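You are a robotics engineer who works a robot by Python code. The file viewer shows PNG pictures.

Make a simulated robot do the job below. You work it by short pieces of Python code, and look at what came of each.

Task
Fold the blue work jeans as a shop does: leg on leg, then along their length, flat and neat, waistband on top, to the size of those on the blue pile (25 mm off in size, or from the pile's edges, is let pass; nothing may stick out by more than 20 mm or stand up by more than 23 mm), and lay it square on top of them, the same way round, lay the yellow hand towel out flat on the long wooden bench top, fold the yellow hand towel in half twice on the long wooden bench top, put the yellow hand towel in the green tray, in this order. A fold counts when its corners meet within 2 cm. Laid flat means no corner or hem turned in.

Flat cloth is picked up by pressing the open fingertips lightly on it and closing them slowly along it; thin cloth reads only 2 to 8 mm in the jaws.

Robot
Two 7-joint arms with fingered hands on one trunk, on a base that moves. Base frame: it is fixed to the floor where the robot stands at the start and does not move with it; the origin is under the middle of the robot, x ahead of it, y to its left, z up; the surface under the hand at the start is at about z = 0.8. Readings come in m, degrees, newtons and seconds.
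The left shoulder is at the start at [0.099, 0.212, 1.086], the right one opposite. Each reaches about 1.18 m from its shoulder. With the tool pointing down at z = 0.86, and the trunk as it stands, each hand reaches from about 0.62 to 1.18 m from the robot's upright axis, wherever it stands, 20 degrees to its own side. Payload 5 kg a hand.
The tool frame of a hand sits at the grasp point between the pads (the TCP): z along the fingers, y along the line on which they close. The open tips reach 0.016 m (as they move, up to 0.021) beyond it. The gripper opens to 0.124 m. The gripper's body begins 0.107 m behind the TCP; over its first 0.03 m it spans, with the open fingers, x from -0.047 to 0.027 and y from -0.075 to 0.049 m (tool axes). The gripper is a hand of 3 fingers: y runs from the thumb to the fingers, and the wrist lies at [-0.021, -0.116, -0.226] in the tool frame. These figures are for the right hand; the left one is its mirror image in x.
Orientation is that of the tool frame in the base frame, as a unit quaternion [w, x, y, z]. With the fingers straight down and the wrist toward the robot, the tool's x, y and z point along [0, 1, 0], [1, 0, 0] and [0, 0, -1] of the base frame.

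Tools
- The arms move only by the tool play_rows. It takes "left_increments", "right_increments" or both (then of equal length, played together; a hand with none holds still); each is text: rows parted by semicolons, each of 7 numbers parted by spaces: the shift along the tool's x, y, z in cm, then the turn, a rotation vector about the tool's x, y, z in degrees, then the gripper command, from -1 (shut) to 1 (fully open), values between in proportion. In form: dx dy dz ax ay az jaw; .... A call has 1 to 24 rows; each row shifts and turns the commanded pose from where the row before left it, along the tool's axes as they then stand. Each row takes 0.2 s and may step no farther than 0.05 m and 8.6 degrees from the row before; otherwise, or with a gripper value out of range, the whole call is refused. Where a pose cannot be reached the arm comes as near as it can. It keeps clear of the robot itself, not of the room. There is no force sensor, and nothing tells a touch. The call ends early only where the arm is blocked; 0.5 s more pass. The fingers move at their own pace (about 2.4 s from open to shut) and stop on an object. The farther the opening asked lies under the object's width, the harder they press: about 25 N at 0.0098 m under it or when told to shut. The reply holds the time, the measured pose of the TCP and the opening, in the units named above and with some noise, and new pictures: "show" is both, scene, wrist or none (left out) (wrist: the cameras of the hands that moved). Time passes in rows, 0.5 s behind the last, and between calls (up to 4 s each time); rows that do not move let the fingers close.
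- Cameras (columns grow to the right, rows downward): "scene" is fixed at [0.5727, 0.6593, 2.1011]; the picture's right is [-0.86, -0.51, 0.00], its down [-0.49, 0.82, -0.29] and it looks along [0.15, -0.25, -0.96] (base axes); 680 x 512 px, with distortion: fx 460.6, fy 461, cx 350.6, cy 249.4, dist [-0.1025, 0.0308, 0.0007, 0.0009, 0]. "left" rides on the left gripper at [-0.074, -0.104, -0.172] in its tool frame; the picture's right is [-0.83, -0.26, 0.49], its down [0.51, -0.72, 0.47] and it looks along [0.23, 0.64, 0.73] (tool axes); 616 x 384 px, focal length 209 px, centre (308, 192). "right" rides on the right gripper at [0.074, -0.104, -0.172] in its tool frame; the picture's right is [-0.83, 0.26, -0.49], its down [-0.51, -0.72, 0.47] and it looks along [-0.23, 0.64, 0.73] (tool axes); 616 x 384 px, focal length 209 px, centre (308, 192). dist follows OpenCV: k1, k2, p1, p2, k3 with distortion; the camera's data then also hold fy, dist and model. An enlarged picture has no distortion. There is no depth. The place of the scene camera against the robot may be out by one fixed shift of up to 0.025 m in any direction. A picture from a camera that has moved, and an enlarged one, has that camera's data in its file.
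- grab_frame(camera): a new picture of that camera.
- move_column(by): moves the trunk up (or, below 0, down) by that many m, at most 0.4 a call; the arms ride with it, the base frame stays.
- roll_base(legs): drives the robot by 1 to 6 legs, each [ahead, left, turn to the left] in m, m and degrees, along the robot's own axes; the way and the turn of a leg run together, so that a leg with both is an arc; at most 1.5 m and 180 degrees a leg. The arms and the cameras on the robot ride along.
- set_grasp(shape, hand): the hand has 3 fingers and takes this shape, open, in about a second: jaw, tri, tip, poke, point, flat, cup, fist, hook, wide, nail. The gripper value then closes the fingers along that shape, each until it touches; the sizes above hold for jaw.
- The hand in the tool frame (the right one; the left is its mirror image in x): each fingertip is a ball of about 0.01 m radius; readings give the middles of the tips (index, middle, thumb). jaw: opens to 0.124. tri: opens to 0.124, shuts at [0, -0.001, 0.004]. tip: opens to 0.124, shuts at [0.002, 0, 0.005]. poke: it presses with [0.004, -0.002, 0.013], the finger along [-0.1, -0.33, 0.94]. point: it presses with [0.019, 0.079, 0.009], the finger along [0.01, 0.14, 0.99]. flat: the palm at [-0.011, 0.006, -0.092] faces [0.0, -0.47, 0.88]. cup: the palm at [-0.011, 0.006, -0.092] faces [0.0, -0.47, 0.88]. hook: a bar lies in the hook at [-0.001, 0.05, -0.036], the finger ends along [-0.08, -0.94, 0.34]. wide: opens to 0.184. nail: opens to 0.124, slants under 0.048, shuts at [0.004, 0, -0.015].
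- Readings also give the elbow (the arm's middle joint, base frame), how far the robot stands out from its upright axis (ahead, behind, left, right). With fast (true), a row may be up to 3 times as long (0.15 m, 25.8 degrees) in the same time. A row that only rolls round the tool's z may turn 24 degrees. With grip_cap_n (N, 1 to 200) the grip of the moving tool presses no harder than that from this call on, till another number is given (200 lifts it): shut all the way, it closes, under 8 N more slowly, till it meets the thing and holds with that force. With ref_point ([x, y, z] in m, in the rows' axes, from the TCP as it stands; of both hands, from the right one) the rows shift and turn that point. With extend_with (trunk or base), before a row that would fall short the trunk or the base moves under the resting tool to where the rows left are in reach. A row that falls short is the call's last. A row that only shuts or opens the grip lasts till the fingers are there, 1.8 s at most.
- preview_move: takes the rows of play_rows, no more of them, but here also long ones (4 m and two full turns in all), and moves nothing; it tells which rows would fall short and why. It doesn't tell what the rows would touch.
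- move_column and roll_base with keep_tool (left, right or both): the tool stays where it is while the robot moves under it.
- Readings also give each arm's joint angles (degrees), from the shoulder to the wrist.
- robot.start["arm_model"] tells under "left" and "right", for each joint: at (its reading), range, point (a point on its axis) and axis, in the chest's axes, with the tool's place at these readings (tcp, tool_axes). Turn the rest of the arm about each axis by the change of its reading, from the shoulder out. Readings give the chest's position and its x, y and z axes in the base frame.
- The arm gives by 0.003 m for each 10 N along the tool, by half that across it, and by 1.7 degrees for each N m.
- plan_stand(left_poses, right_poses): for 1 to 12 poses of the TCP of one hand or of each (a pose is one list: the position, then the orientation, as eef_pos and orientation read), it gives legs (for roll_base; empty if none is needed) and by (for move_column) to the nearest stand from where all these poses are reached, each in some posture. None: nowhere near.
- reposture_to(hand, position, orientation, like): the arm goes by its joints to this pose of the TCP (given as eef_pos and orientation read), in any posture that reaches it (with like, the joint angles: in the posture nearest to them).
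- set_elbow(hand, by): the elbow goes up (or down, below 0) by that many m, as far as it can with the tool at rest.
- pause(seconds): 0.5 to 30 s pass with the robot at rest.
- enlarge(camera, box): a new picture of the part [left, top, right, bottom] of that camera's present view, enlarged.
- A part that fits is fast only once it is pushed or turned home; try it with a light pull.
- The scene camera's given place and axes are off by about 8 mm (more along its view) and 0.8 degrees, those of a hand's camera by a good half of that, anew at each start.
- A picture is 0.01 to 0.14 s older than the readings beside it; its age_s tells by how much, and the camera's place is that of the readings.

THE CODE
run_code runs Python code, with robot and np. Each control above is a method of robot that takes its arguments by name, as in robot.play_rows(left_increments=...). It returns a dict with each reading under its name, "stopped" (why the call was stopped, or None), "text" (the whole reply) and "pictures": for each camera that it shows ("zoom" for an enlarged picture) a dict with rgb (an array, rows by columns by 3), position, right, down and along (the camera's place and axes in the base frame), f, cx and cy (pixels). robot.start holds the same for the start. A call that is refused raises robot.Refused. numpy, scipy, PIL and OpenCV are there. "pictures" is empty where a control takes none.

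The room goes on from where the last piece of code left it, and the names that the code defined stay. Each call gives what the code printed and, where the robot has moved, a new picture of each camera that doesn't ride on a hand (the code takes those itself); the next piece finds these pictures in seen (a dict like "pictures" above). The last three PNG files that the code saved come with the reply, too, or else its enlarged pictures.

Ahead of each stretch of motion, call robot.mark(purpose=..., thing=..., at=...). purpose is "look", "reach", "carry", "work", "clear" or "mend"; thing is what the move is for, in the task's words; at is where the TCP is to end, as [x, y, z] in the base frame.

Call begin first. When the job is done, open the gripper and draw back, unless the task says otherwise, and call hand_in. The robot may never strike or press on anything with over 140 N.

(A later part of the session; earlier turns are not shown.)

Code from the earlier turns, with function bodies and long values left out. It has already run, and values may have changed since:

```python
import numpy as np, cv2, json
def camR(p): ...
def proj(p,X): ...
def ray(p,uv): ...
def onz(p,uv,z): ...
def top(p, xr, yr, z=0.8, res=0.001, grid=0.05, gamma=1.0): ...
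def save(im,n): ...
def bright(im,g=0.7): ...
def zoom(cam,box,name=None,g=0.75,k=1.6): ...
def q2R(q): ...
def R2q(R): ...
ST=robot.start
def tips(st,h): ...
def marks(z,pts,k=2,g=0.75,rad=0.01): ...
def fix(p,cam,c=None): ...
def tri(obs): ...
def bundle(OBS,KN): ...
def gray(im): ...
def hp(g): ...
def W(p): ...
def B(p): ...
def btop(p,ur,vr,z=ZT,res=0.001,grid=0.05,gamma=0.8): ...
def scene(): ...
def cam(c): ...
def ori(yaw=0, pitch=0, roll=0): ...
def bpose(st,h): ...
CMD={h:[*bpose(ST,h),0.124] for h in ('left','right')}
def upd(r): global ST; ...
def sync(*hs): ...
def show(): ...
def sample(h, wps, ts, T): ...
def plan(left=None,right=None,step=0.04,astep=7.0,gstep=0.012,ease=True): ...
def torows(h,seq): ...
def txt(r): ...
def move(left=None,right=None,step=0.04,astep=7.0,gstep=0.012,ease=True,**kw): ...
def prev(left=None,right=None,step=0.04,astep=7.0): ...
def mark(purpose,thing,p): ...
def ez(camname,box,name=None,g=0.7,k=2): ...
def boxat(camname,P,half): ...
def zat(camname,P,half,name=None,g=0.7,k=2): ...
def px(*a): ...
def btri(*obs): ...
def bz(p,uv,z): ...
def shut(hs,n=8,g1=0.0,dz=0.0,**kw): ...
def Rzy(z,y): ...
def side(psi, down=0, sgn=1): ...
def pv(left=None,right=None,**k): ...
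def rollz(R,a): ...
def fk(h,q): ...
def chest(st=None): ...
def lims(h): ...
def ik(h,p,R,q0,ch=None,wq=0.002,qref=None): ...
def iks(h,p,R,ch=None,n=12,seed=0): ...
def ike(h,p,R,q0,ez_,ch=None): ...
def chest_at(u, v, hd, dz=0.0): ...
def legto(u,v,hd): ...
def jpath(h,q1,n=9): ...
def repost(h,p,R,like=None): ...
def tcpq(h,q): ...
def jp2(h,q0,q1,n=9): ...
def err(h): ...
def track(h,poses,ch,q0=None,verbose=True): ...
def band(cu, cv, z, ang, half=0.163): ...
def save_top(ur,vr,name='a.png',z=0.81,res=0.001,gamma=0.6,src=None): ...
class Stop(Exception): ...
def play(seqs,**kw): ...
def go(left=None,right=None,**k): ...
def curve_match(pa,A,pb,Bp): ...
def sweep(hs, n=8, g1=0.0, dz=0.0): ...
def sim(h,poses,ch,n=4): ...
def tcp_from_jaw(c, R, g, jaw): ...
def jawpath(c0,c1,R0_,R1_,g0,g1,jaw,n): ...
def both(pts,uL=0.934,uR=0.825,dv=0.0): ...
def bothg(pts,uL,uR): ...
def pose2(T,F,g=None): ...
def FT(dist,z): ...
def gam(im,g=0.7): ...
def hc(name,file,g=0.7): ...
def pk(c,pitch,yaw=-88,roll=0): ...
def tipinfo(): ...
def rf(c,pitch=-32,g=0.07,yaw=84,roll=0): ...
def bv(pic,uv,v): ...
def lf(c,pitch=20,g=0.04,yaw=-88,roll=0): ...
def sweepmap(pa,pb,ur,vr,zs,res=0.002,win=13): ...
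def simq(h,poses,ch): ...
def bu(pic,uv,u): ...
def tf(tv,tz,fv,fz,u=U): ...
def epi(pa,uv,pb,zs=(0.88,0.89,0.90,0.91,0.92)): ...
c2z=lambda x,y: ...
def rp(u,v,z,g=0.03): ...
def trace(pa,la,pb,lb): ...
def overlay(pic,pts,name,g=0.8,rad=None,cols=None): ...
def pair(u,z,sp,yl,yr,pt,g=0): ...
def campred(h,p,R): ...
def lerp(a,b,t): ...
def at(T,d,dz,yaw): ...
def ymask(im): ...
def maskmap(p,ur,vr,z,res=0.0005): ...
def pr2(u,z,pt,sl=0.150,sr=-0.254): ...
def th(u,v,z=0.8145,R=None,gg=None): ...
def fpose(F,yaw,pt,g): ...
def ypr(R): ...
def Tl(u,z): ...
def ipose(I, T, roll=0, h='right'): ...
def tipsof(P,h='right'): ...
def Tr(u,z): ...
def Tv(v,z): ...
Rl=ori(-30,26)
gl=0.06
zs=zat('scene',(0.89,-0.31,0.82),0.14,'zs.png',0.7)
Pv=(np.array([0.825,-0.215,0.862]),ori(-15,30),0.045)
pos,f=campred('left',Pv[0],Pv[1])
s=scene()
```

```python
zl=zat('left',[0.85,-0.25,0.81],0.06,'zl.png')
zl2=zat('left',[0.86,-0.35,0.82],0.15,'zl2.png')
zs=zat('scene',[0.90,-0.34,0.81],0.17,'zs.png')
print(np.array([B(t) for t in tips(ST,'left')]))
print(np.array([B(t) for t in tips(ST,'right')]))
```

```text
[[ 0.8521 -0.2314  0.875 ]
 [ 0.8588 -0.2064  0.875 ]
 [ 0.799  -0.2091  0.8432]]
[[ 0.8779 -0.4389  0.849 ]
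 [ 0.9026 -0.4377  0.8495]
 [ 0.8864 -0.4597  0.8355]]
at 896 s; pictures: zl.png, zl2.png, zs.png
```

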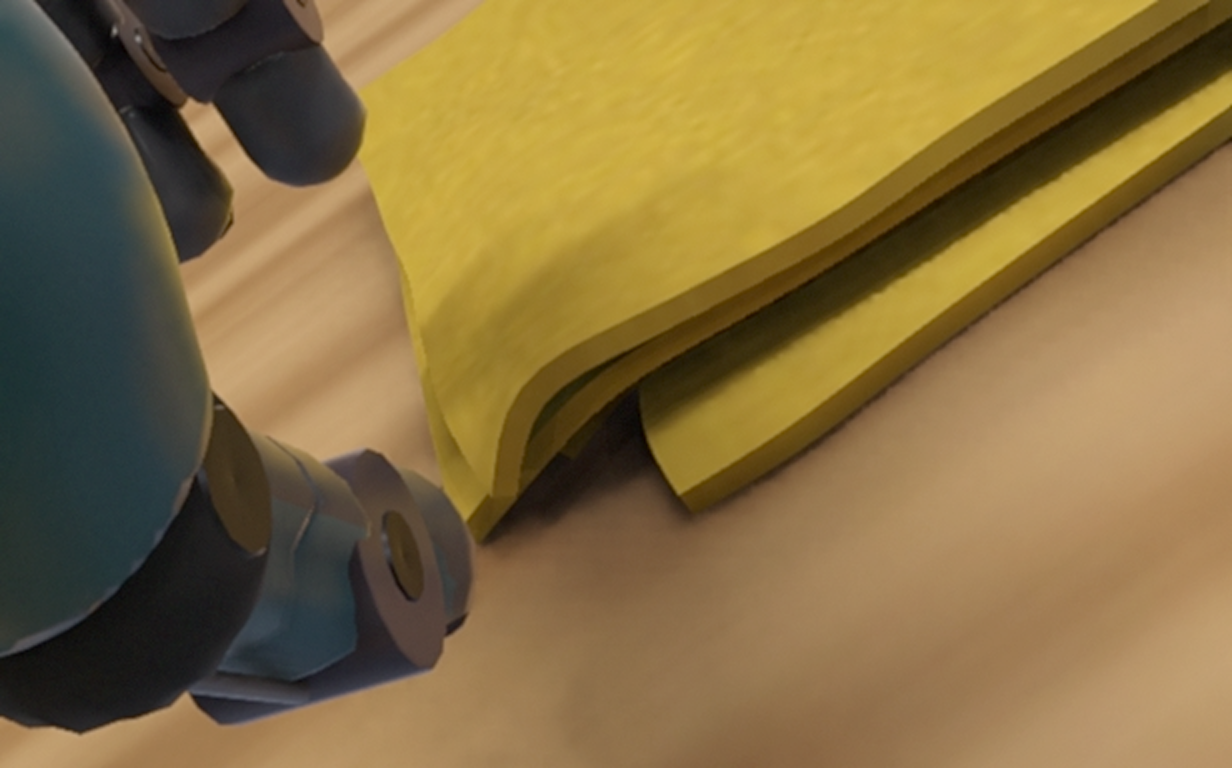

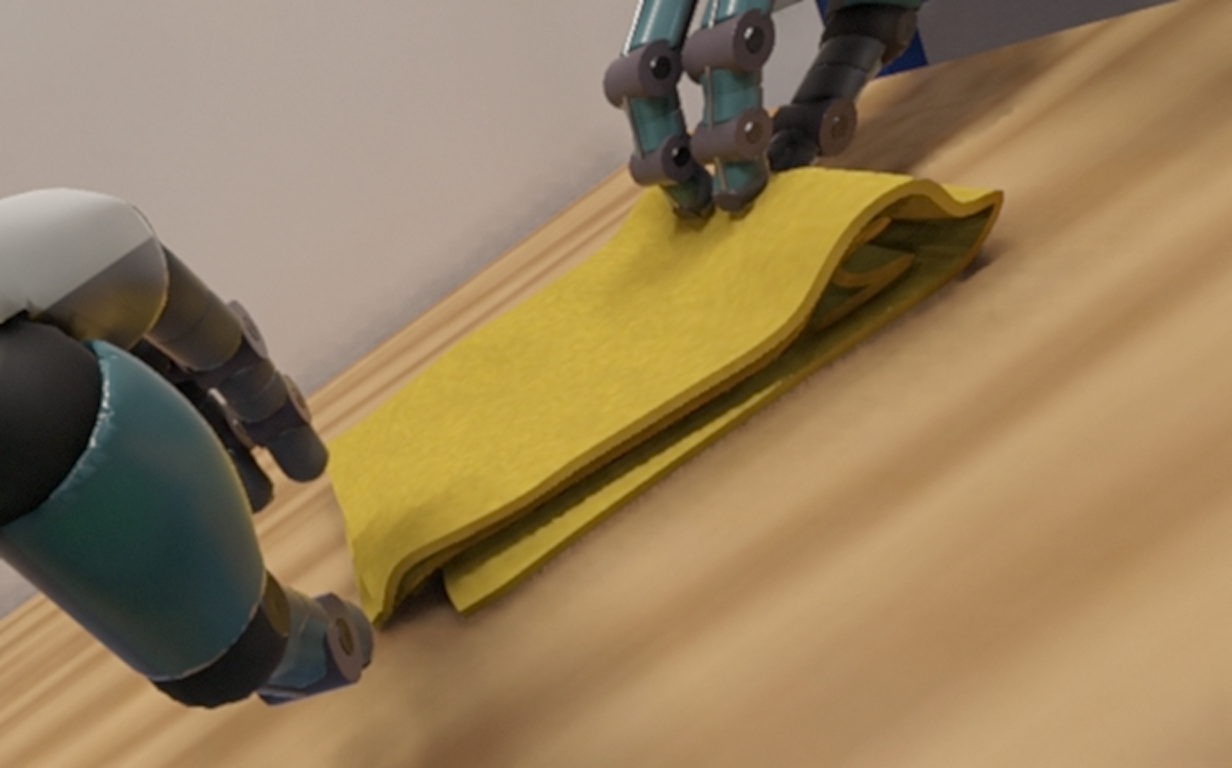

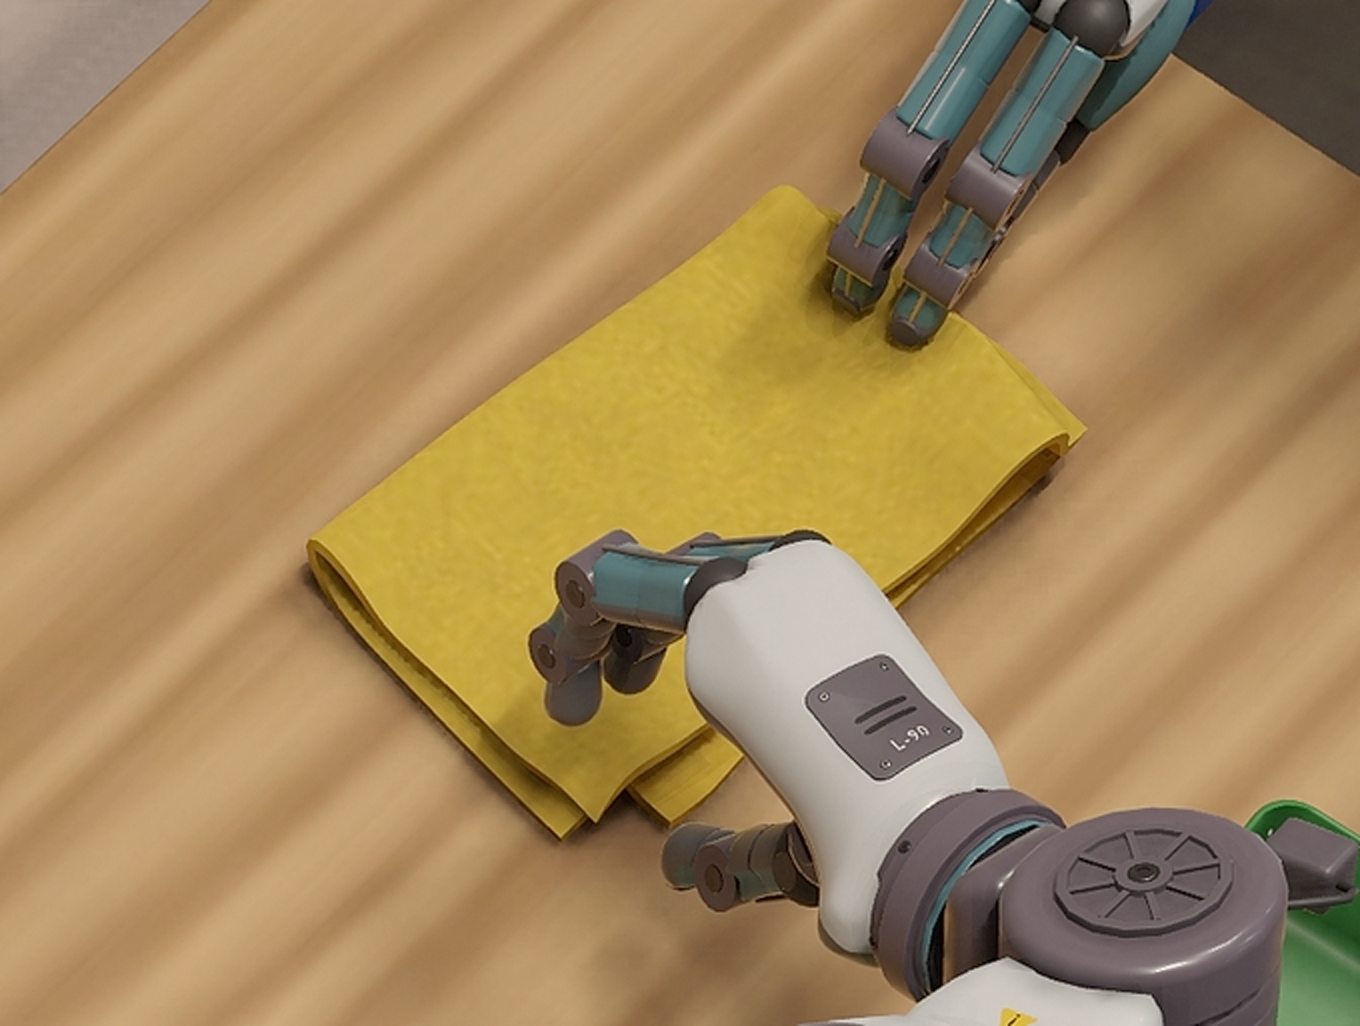

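```python
trace(zs,[(600,818),(622,788),(640,772),(670,750),(703,728)],zl,[(493,495),(503,425),(528,378),(580,345),(690,290),(860,195),(1000,90),(1150,0)])
print('L1',btri((zs,(668,824)),(zl,(683,494))))
print('L3',btri((zs,(562,836)),(zl,(468,523))))
F=np.array([0.880,-0.245,0.8235]); d=np.array([np.cos(np.radians(-12)),np.sin(np.radians(-12)),0])
def TT(back,z,F=F,d=d): 
    t=F-d*back; t[2]=z; return t
P1=pose2(TT(0.064,0.8165),F); P0=(P1[0]+np.array([0,0,0.014]),P1[1],P1[2])
print(P1[0],ypr(P1[1]),P1[2],tipsof(P1,'left'))
print(pv(left=[P0,P1]))
print(simq('left',[(P0[0],P0[1]),(P1[0],P1[1])],chest())[0])
```

```text
(600, 818) [ 0.844  -0.2245  0.812 ] 2.0 [493. 495.]
(622, 788) [ 0.8429 -0.2322  0.8216] 2.0 [503. 425.]
(640, 772) [ 0.8407 -0.238   0.8262] 0.0 [523. 388.]
(670, 750) [ 0.8381 -0.2511  0.8275] 1.0 [596. 337.]
(703, 728) [ 0.8359 -0.2681  0.8253] 2.0 [702. 283.]
L1 (array([ 0.8282, -0.2468,  0.8027]), [array([ 0., -4.]), array([-0.,  9.])])
L3 (array([ 0.8528, -0.2172,  0.8033]), [array([ 0., -4.]), array([-0.,  8.])])
[ 0.8482 -0.2382  0.824 ] (np.float64(-12.0), np.float64(8.0), array([0.21, 0.98, 0.  ])) 0.043629714528226074 [array([ 0.8775, -0.2526,  0.8234]), array([ 0.883 , -0.2293,  0.8234]), array([ 0.8173, -0.2317,  0.8165])]
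5 rows: every row is in reach
   l [ 0.85 -0.24  0.84] [ 129.    9. -116.   99.   44.  -62.   98.] e 0.000 m 31 elb [0.65 0.21 1.23] wr [ 0.71 -0.19  1.05]
   l [ 0.85 -0.24  0.82] [ 129.    9. -118.   98.   43.  -60.  100.] e 0.000 m 29 elb [0.65 0.2  1.23] wr [ 0.71 -0.19  1.03]
at 896 s; pictures: scene
```

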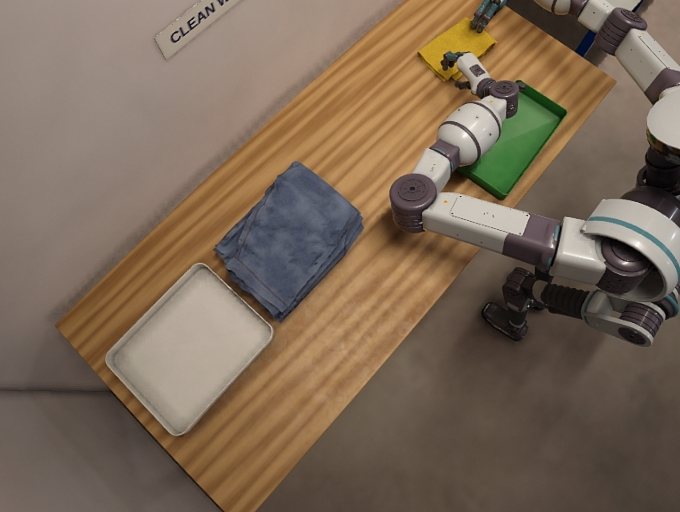

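```python
print(bz(zl,(693,512),0.801), bz(zl,(482,543),0.801), bz(zl,(570,457),0.801))
F=np.array([0.879,-0.246,0.8245])
P1=pose2(TT(0.066,0.8158,F),F); P0=(P1[0]+np.array([0,0,0.014]),P1[1],P1[2])
mark('mend','yellow hand towel, corner of the top half',P1[0])
go(left=[P0,P1],step=0.012,astep=6)
show(); print(np.array([B(t) for t in tips(ST,'left')]))
zl=zat('left',[0.85,-0.24,0.815],0.06,'zl.png'); zs=zat('scene',[0.88,-0.27,0.81],0.12,'zs.png')
```

```text
[ 0.8274 -0.2472  0.801 ] [ 0.8514 -0.218   0.801 ] [ 0.8558 -0.2374  0.801 ]
left p [ 0.8466 -0.2381  0.8254] err [0.5 0.9 1.3] ang 0.2 open 0.0452 q [106.5, 14.7, -91.2, 99.1, 29.6, -75.4, 79.5] elb [0.63 0.25 1.06]
right p [ 0.8881 -0.4532  0.8438] err [ 0.1 -1.2 -1.2] ang 0.3 open 0.0105 q [91.2, 45.5, -55.2, 40.3, 142.4, -99.8, -100.7] elb [ 0.5  -0.58  1.02]
base [ 0.0916 -0.0534] 0.7000000000000011 trunk [-0.374, 0.189] t 898.0 stopped None
[[ 0.8763 -0.2543  0.8259]
 [ 0.8818 -0.229   0.826 ]
 [ 0.814  -0.2317  0.8161]]
at 898 s; pictures: scene, zl.png, zs.png
```

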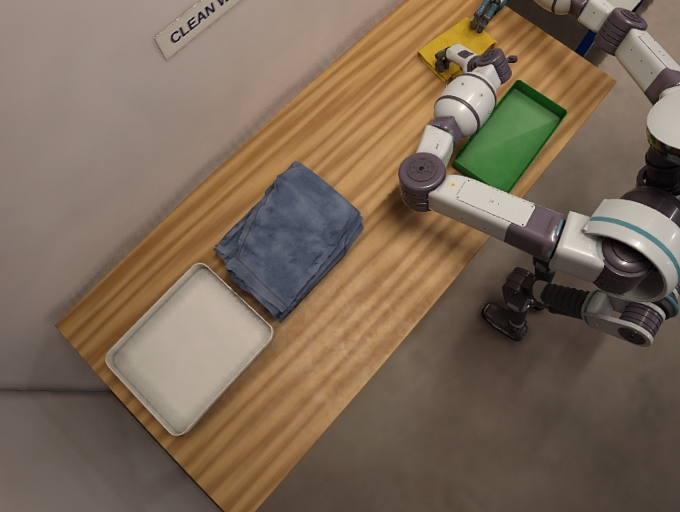

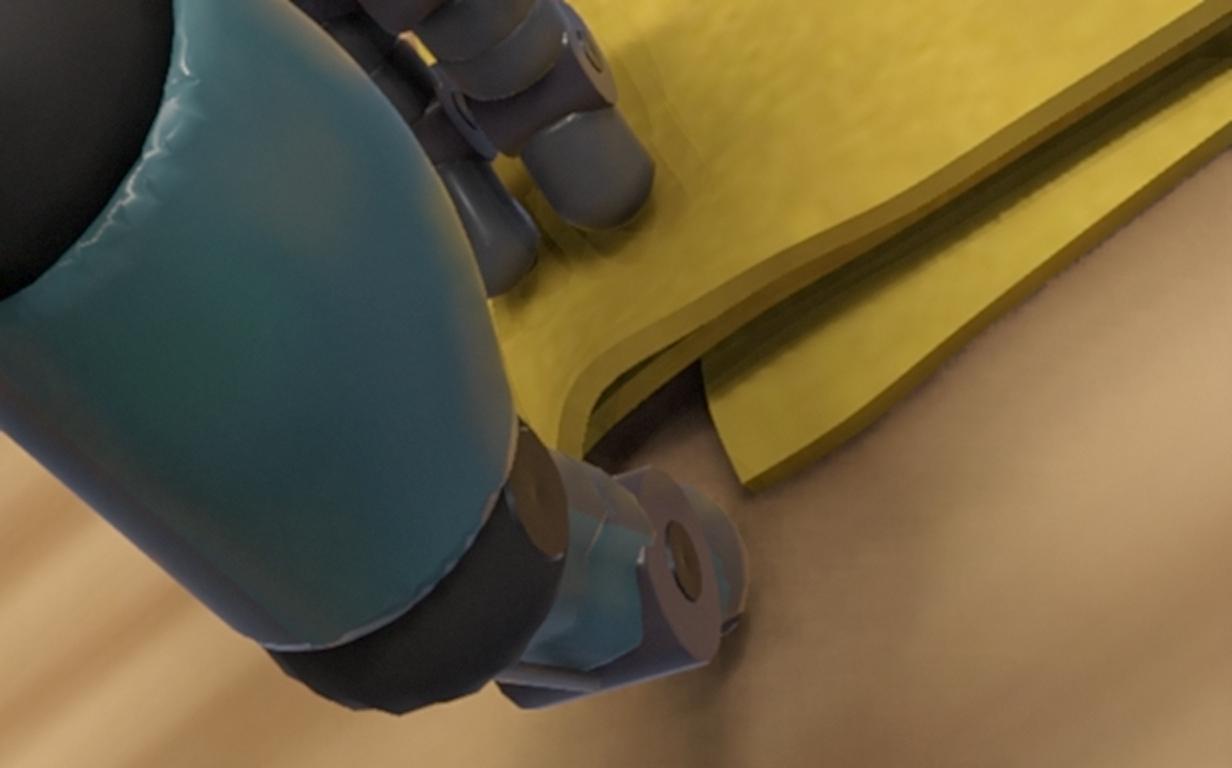

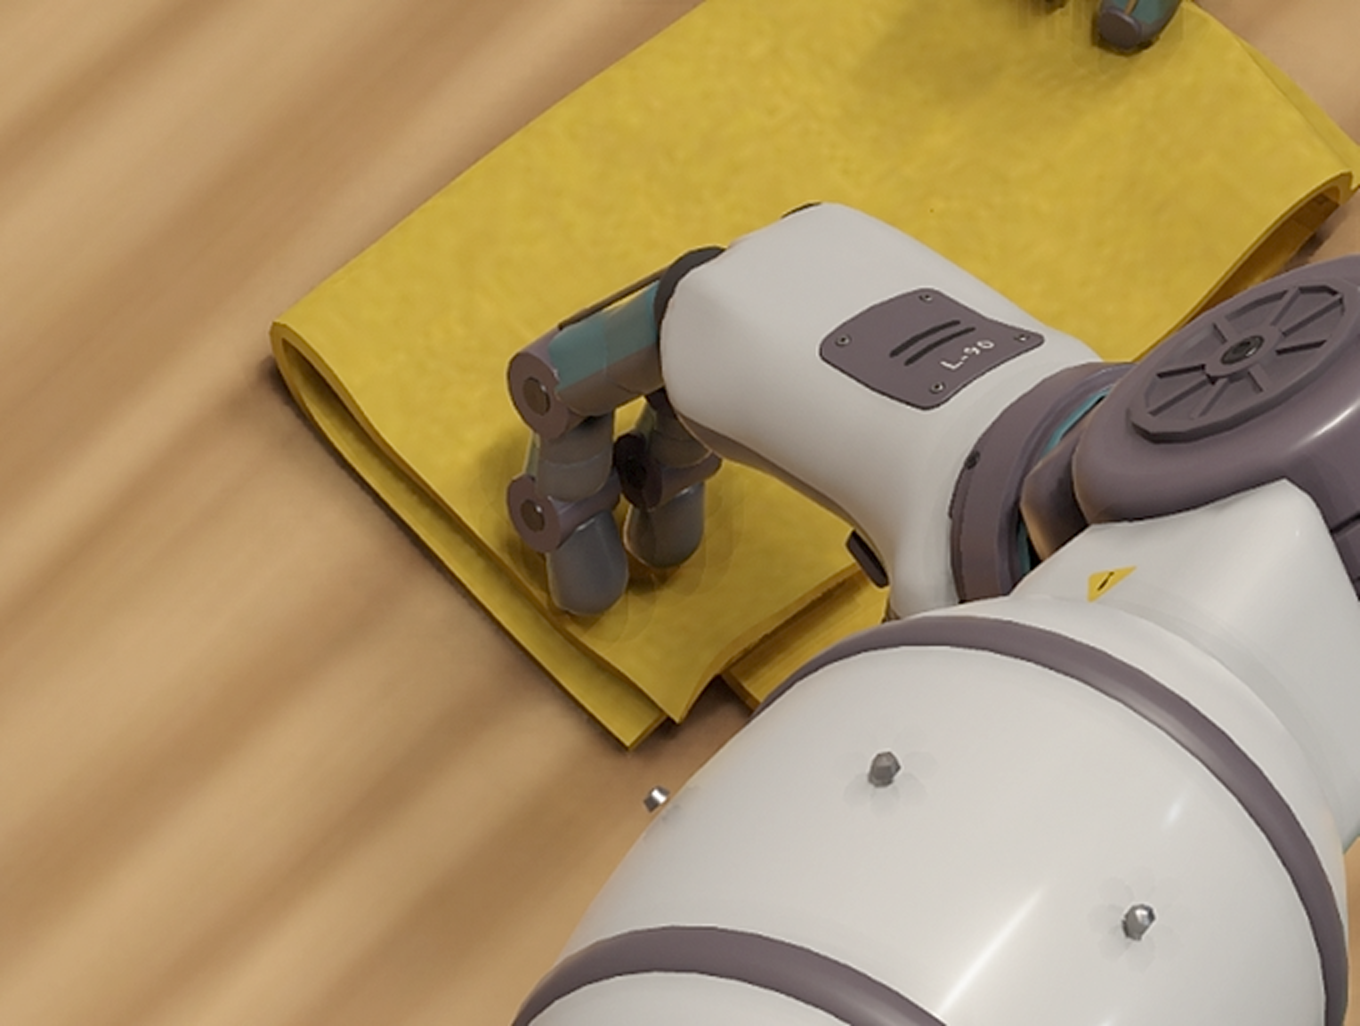

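```python
F=np.array([0.879,-0.246,0.8215]); d=np.array([np.cos(np.radians(-7)),np.sin(np.radians(-7)),0])
go(left=[pose2(TT(0.056,0.8138,F,d),F),pose2(TT(0.043,0.8138,F,d),F)],step=0.003,gstep=0.004,astep=2)
show(); print(np.array([B(t) for t in tips(ST,'left')]))
zl=zat('left',[0.85,-0.24,0.815],0.06,'zl.png'); zs=zat('scene',[0.88,-0.27,0.81],0.12,'zs.png')
```

```text
left p [ 0.8578 -0.2436  0.8227] err [ 1.  -0.3  1.1] ang 0.2 open 0.0201 q [105.6, 12.8, -91.9, 97.8, 24.6, -78.9, 84.8] elb [0.63 0.23 1.05]
right p [ 0.8878 -0.4534  0.8439] err [-0.2 -1.4 -1.1] ang 0.3 open 0.0105 q [91.2, 45.4, -55.3, 40.1, 142.3, -99.9, -100.9] elb [ 0.5  -0.58  1.02]
base [ 0.0916 -0.0534] 0.7000000000000011 trunk [-0.374, 0.189] t 899.9 stopped None
[[ 0.8726 -0.2538  0.8234]
 [ 0.8767 -0.2293  0.8234]
 [ 0.8497 -0.244   0.8208]]
at 901 s; pictures: scene, zl.png, zs.png
```

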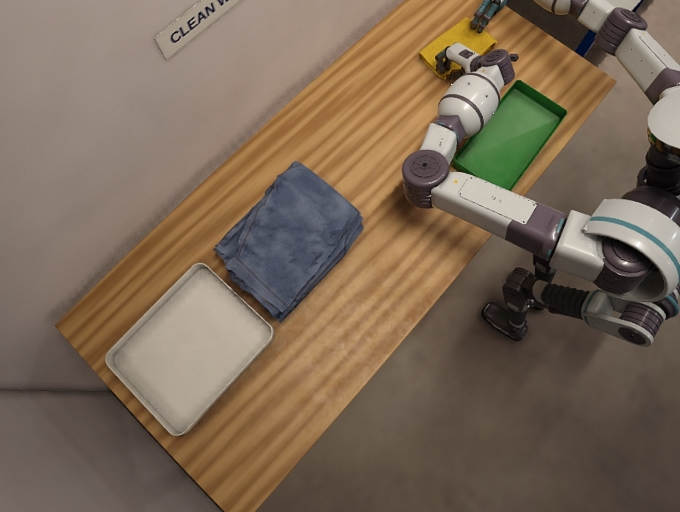

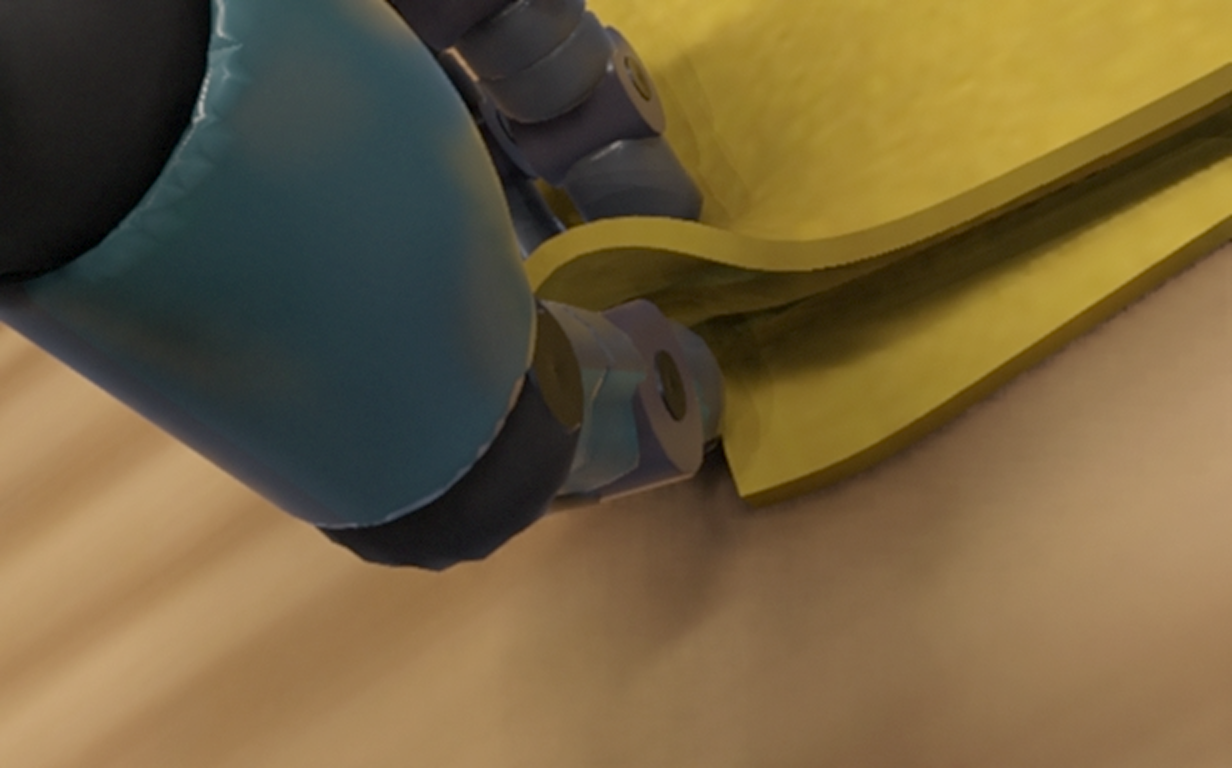

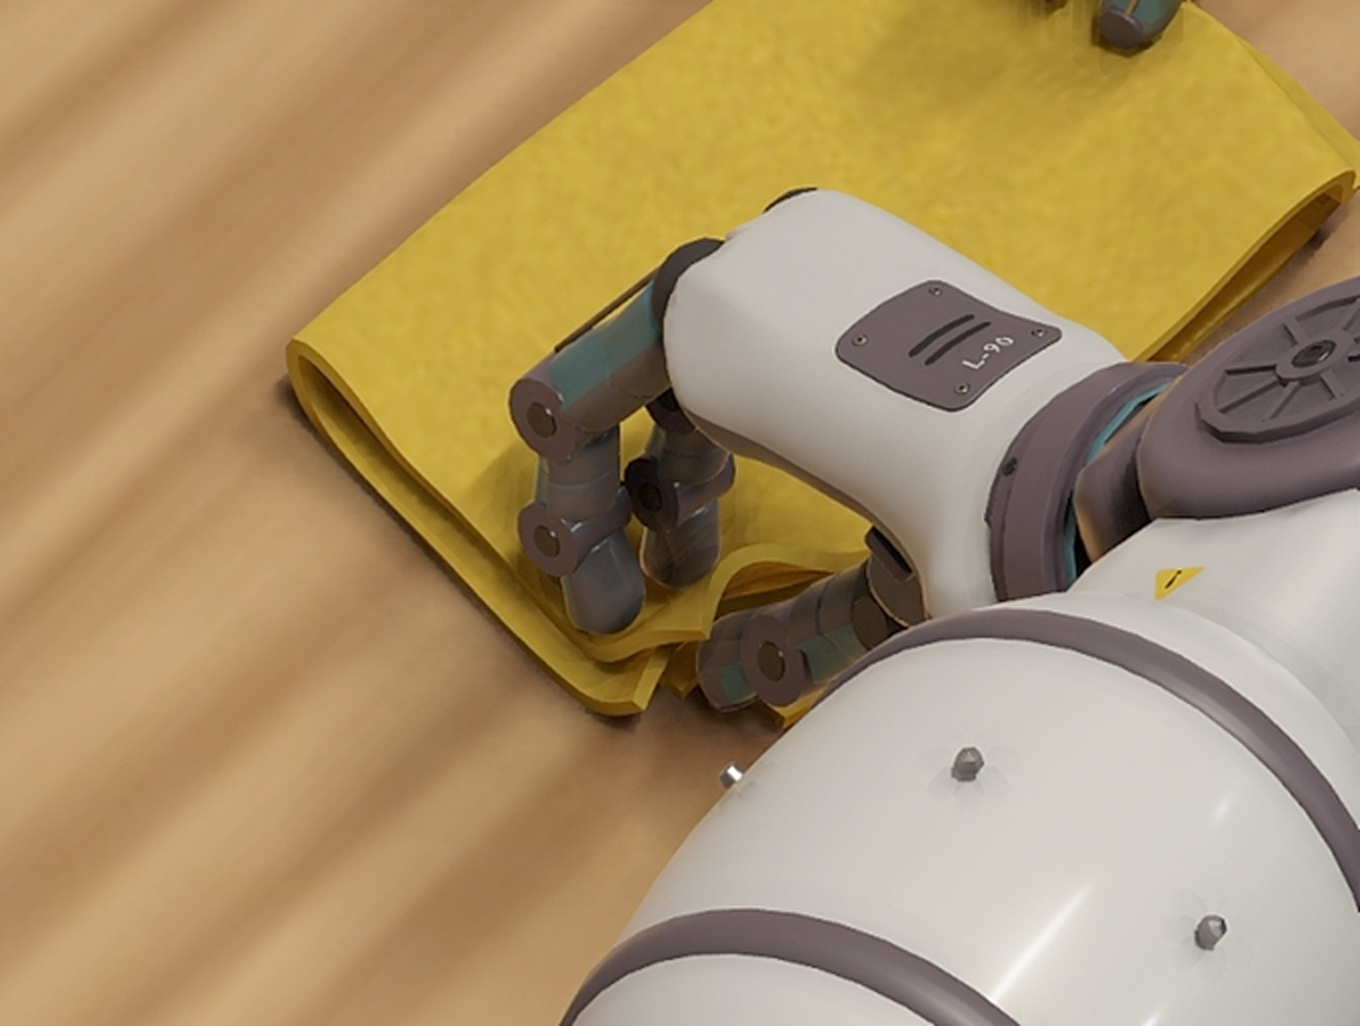

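```python
sweep({'left':0},n=5,g1=0.0,dz=0.004)
p,R,g=CMD['left']; play({'left':[(p,R,0.0)]*2})
show(); print(np.array([B(t) for t in tips(ST,'left')]))
zl=zat('left',[0.85,-0.24,0.815],0.06,'zl.png'); zs=zat('scene',[0.88,-0.27,0.81],0.12,'zs.png')
```

```text
left p [ 0.8589 -0.2435  0.8275] err [ 2.1 -0.2  1.9] ang 0.2 open 0.0077 q [105.8, 12.8, -91.6, 97.9, 24.8, -79.1, 84.5] elb [0.63 0.23 1.05]
right p [ 0.888  -0.4531  0.8437] err [ 0.  -1.1 -1.3] ang 0.3 open 0.0105 q [91.2, 45.4, -55.3, 40.1, 142.3, -99.9, -100.9] elb [ 0.5  -0.58  1.02]
base [ 0.0916 -0.0534] 0.7000000000000011 trunk [-0.374, 0.189] t 902.8 stopped None
[[ 0.8718 -0.253   0.8263]
 [ 0.8722 -0.2296  0.8266]
 [ 0.8509 -0.244   0.8235]]
at 903 s; pictures: scene, zl.png, zs.png
```

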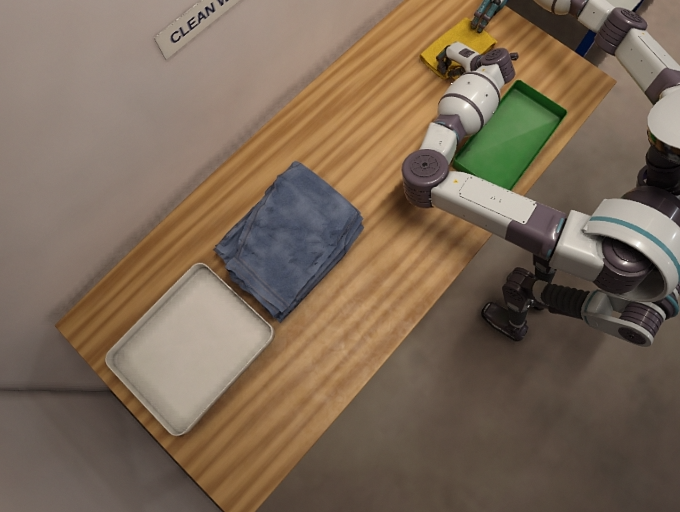

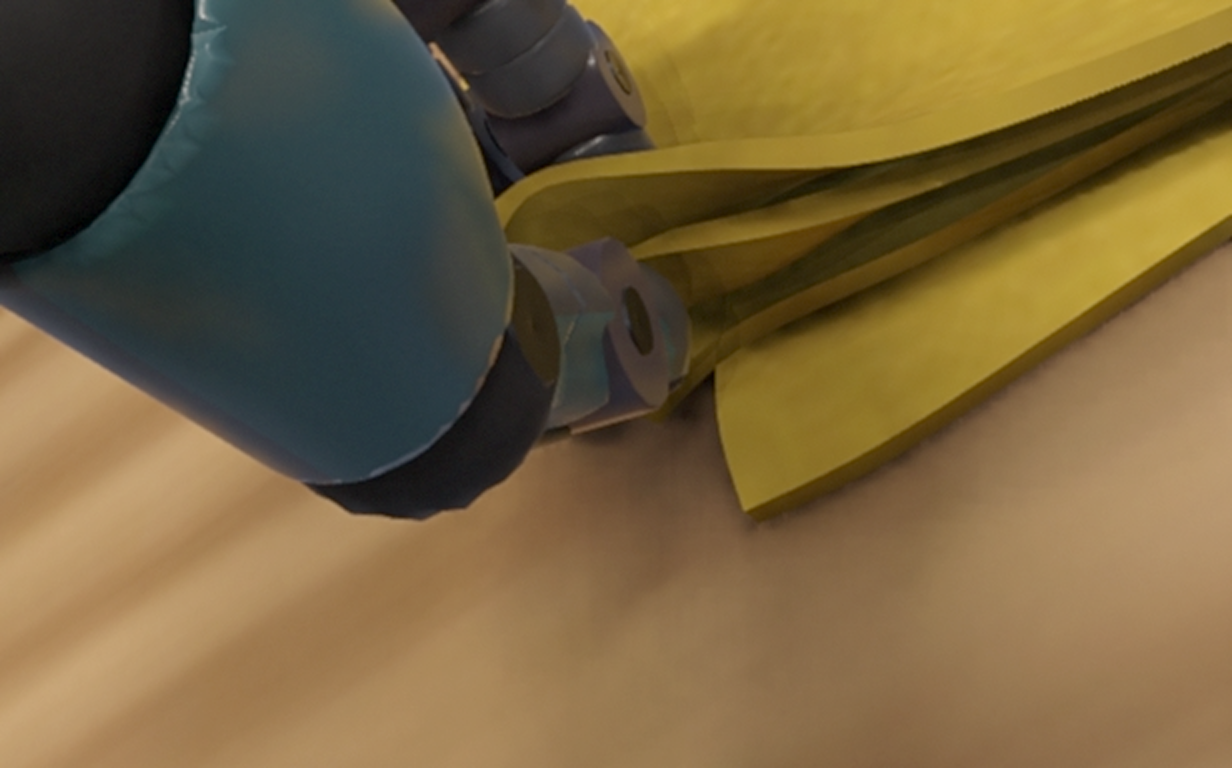

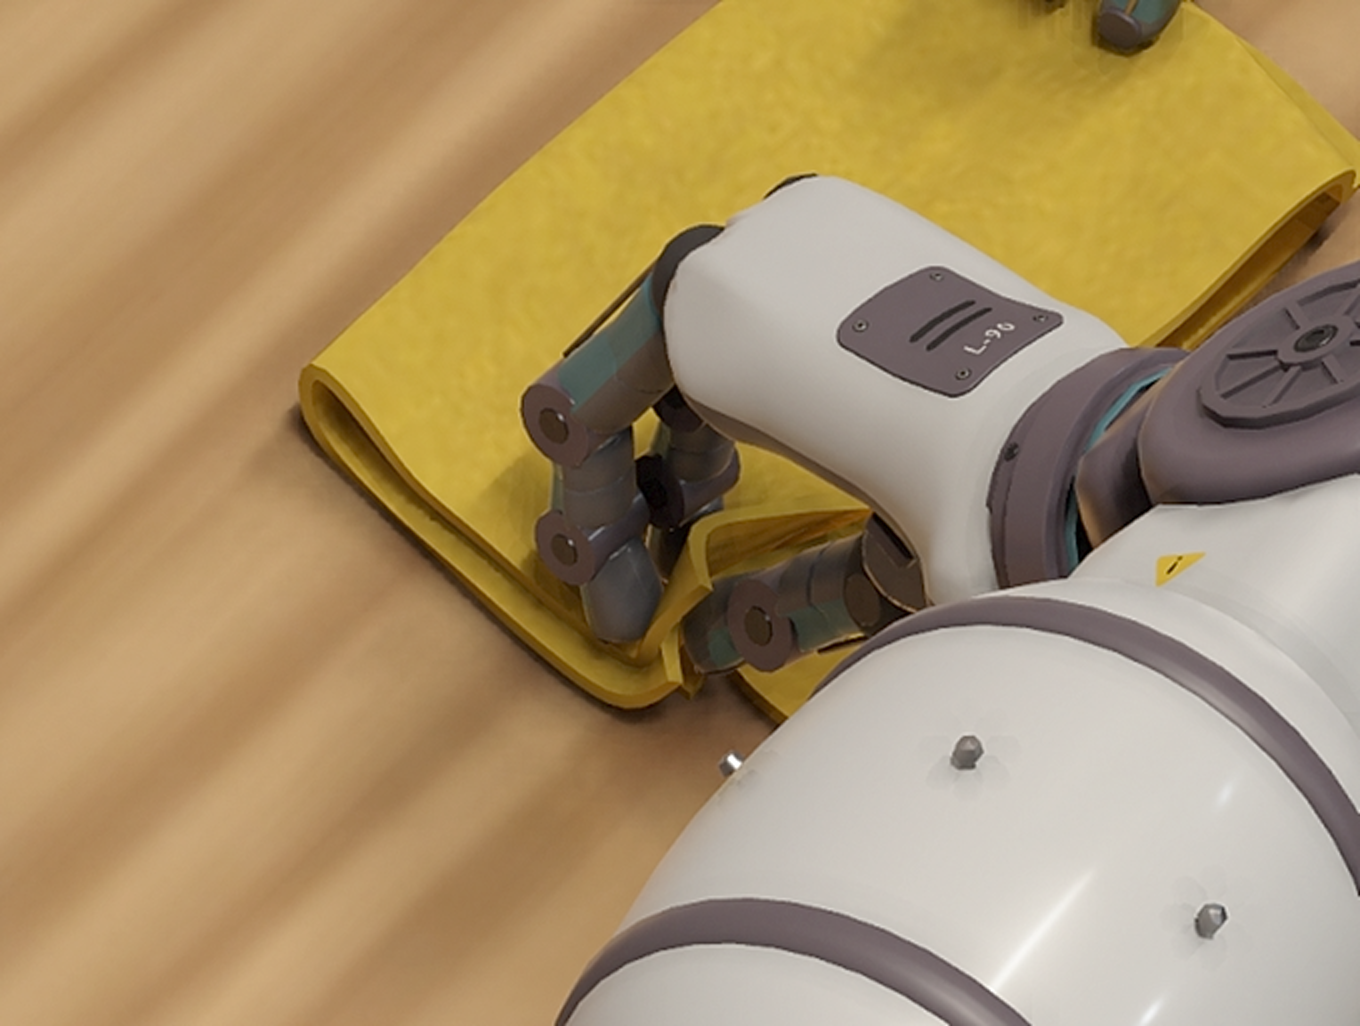

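```python
mark('mend','yellow hand towel, top half',[0.848,-0.256,0.90])
go(left=[(np.array([0.856,-0.246,0.85]),ori(-7,20),0.0),(np.array([0.848,-0.256,0.90]),ori(-7,42),0.0)],step=0.012,astep=5)
show()
pl=hc('left','l.png'); zl=zat('left',[0.88,-0.27,0.83],0.12,'zl.png'); zs=zat('scene',[0.90,-0.30,0.83],0.15,'zs.png')
```

```text
left p [ 0.8483 -0.2552  0.9001] err [0.3 0.8 0.1] ang 0.2 open 0.0047 q [106.9, 12.6, -99.2, 107.0, -6.3, -87.5, 97.1] elb [0.63 0.24 1.06]
right p [ 0.8881 -0.4532  0.8435] err [ 0.1 -1.2 -1.5] ang 0.3 open 0.0105 q [91.1, 45.4, -55.3, 40.0, 142.3, -99.9, -100.9] elb [ 0.5  -0.58  1.02]
base [ 0.0916 -0.0535] 0.7000000000000011 trunk [-0.374, 0.189] t 905.1 stopped None
at 905 s; pictures: scene, l.png, zl.png, zs.png
```

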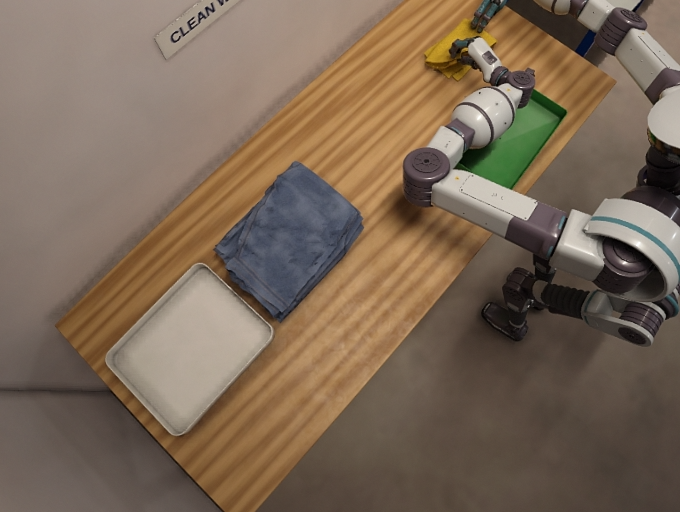

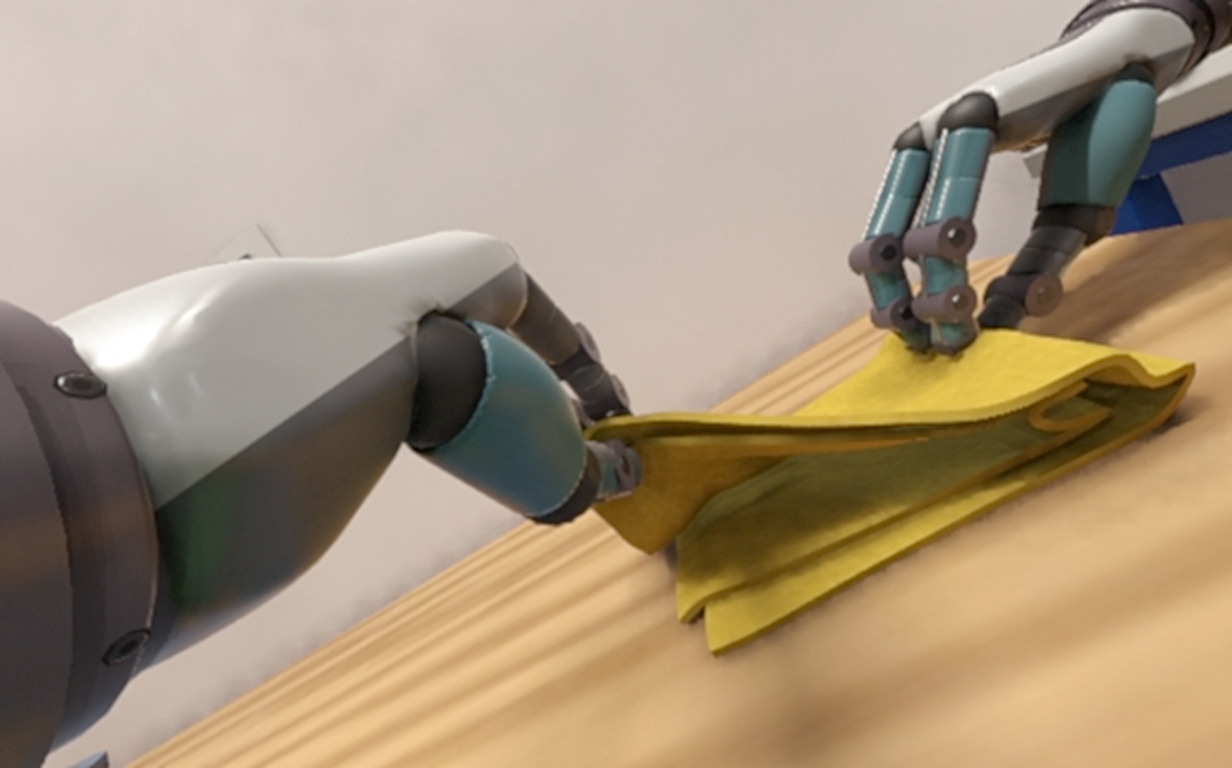

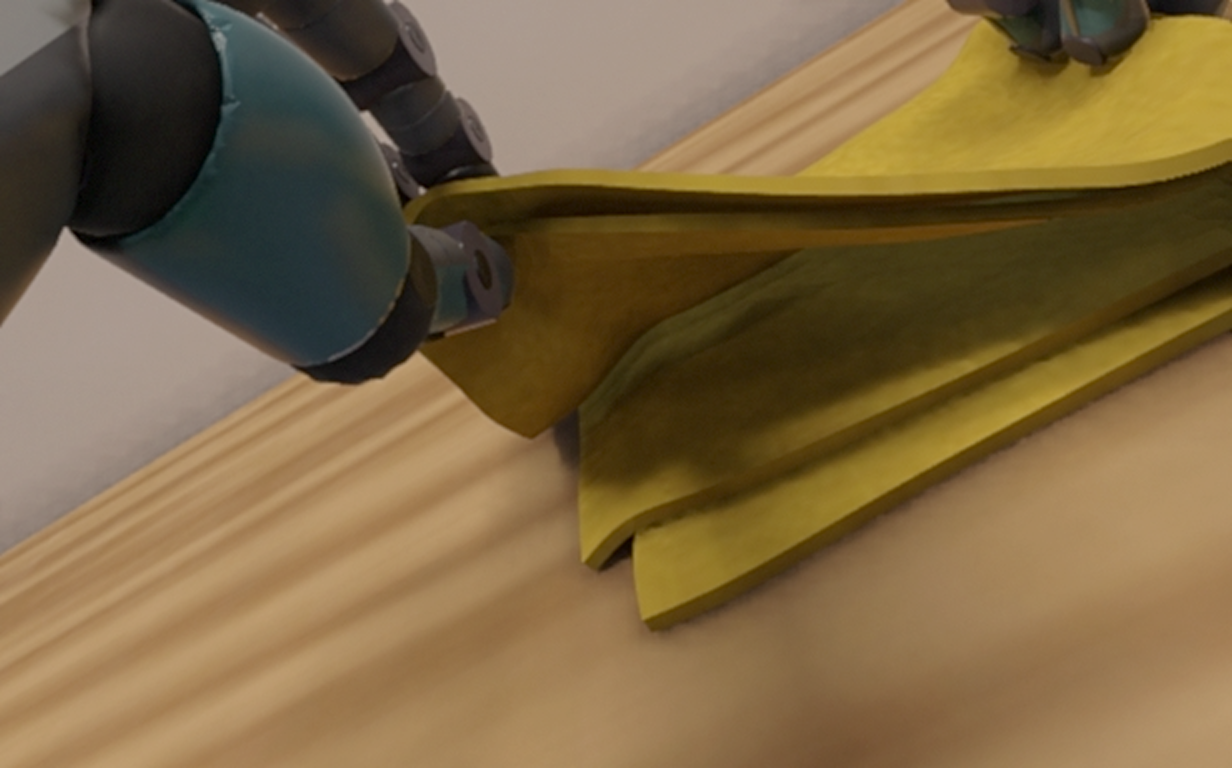

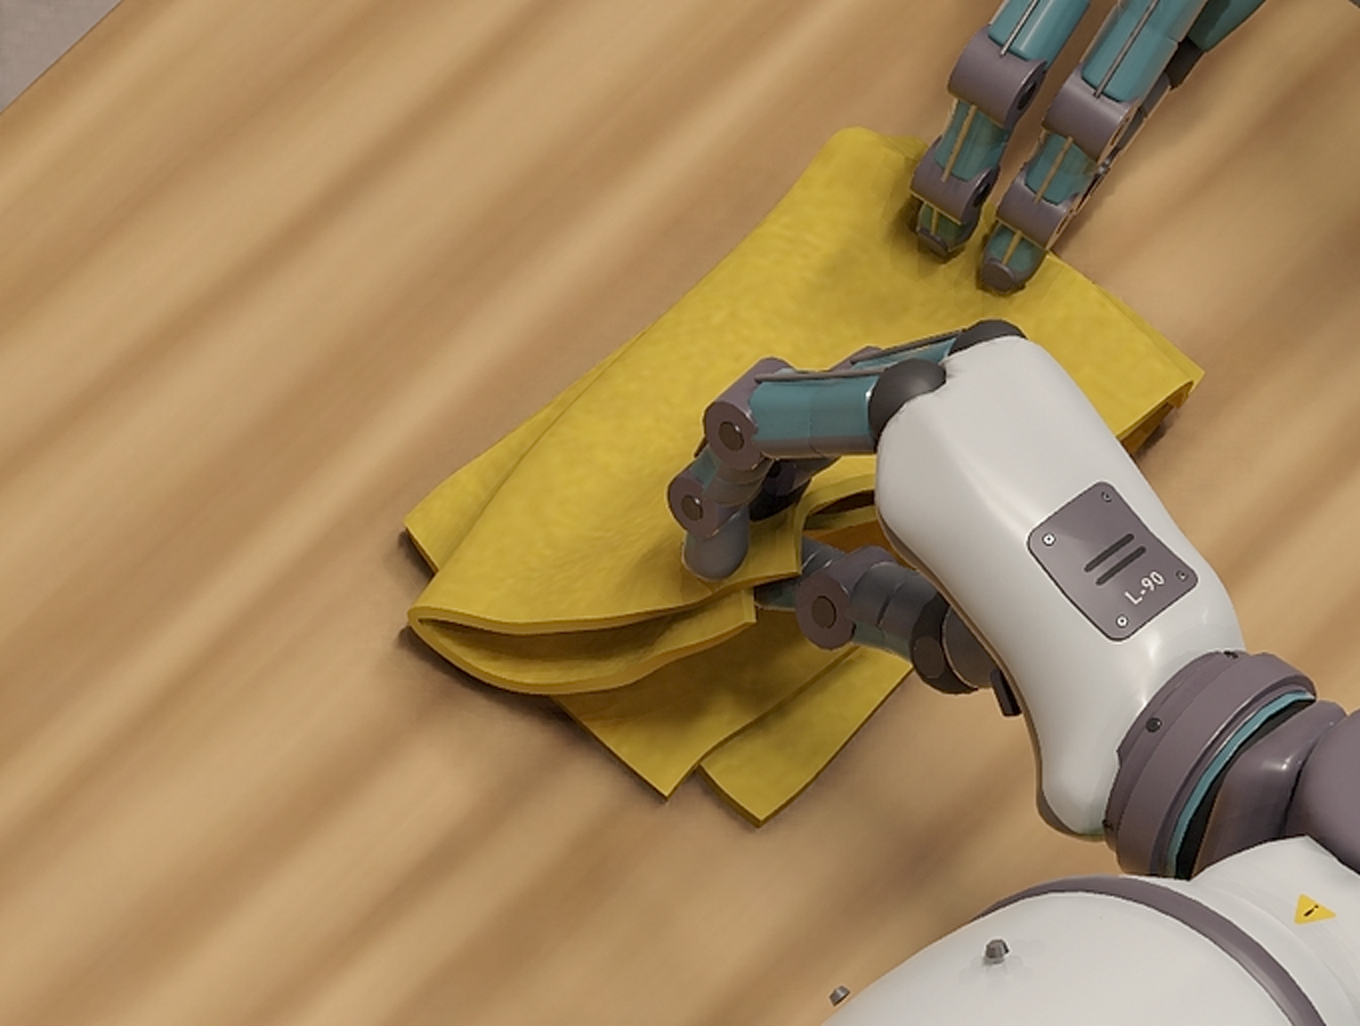

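```python
print('L1',btri((zs,(762,820)),(zl,(646,620))), bz(zs,(762,820),0.8055), bz(zl,(652,631),0.801))
print('L2',btri((zs,(668,794)),(zl,(585,560))), bz(zs,(668,794),0.8055), bz(zl,(598,571),0.801))
print('lower far',bz(zs,(405,522),0.812))
print('top far',bz(zs,(412,615),0.815))
print('L4',bz(zs,(802,572),0.905),'L3',bz(zs,(755,622),0.89))
for q in [(646,620),(800,530),(1000,415),(1230,295)]: print('L1 hem',bz(zl,q,0.8055))
for q in [(640,515),(800,445),(1000,345),(1230,235)]: print('L2 hem',bz(zl,q,0.811))
zf=zat('left',[0.85,-0.44,0.82],0.07,'zf.png')
zs2=zat('scene',[0.90,-0.26,0.83],0.10,'zs2.png')
```

```text
L1 (array([ 0.8214, -0.2514,  0.8046]), [array([-0., -3.]), array([-0.,  3.])]) [ 0.8206 -0.25    0.8055] [ 0.8225 -0.2512  0.801 ]
L2 (array([ 0.8494, -0.2383,  0.8057]), [array([-0., -3.]), array([-0.,  3.])]) [ 0.8488 -0.2377  0.8055] [ 0.8502 -0.2399  0.801 ]
lower far [ 0.9741 -0.2579  0.812 ]
top far [ 0.9485 -0.2291  0.815 ]
L4 [ 0.8356 -0.2511  0.905 ] L3 [ 0.8401 -0.2397  0.89  ]
L1 hem [ 0.8212 -0.2519  0.8055]
L1 hem [ 0.8231 -0.2956  0.8055]
L1 hem [ 0.825  -0.35    0.8055]
L1 hem [ 0.8238 -0.4064  0.8055]
L2 hem [ 0.8485 -0.2595  0.811 ]
L2 hem [ 0.8419 -0.307   0.811 ]
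L2 hem [ 0.8385 -0.3622  0.811 ]
L2 hem [ 0.8334 -0.4183  0.811 ]
at 905 s; pictures: zf.png, zs2.png
```

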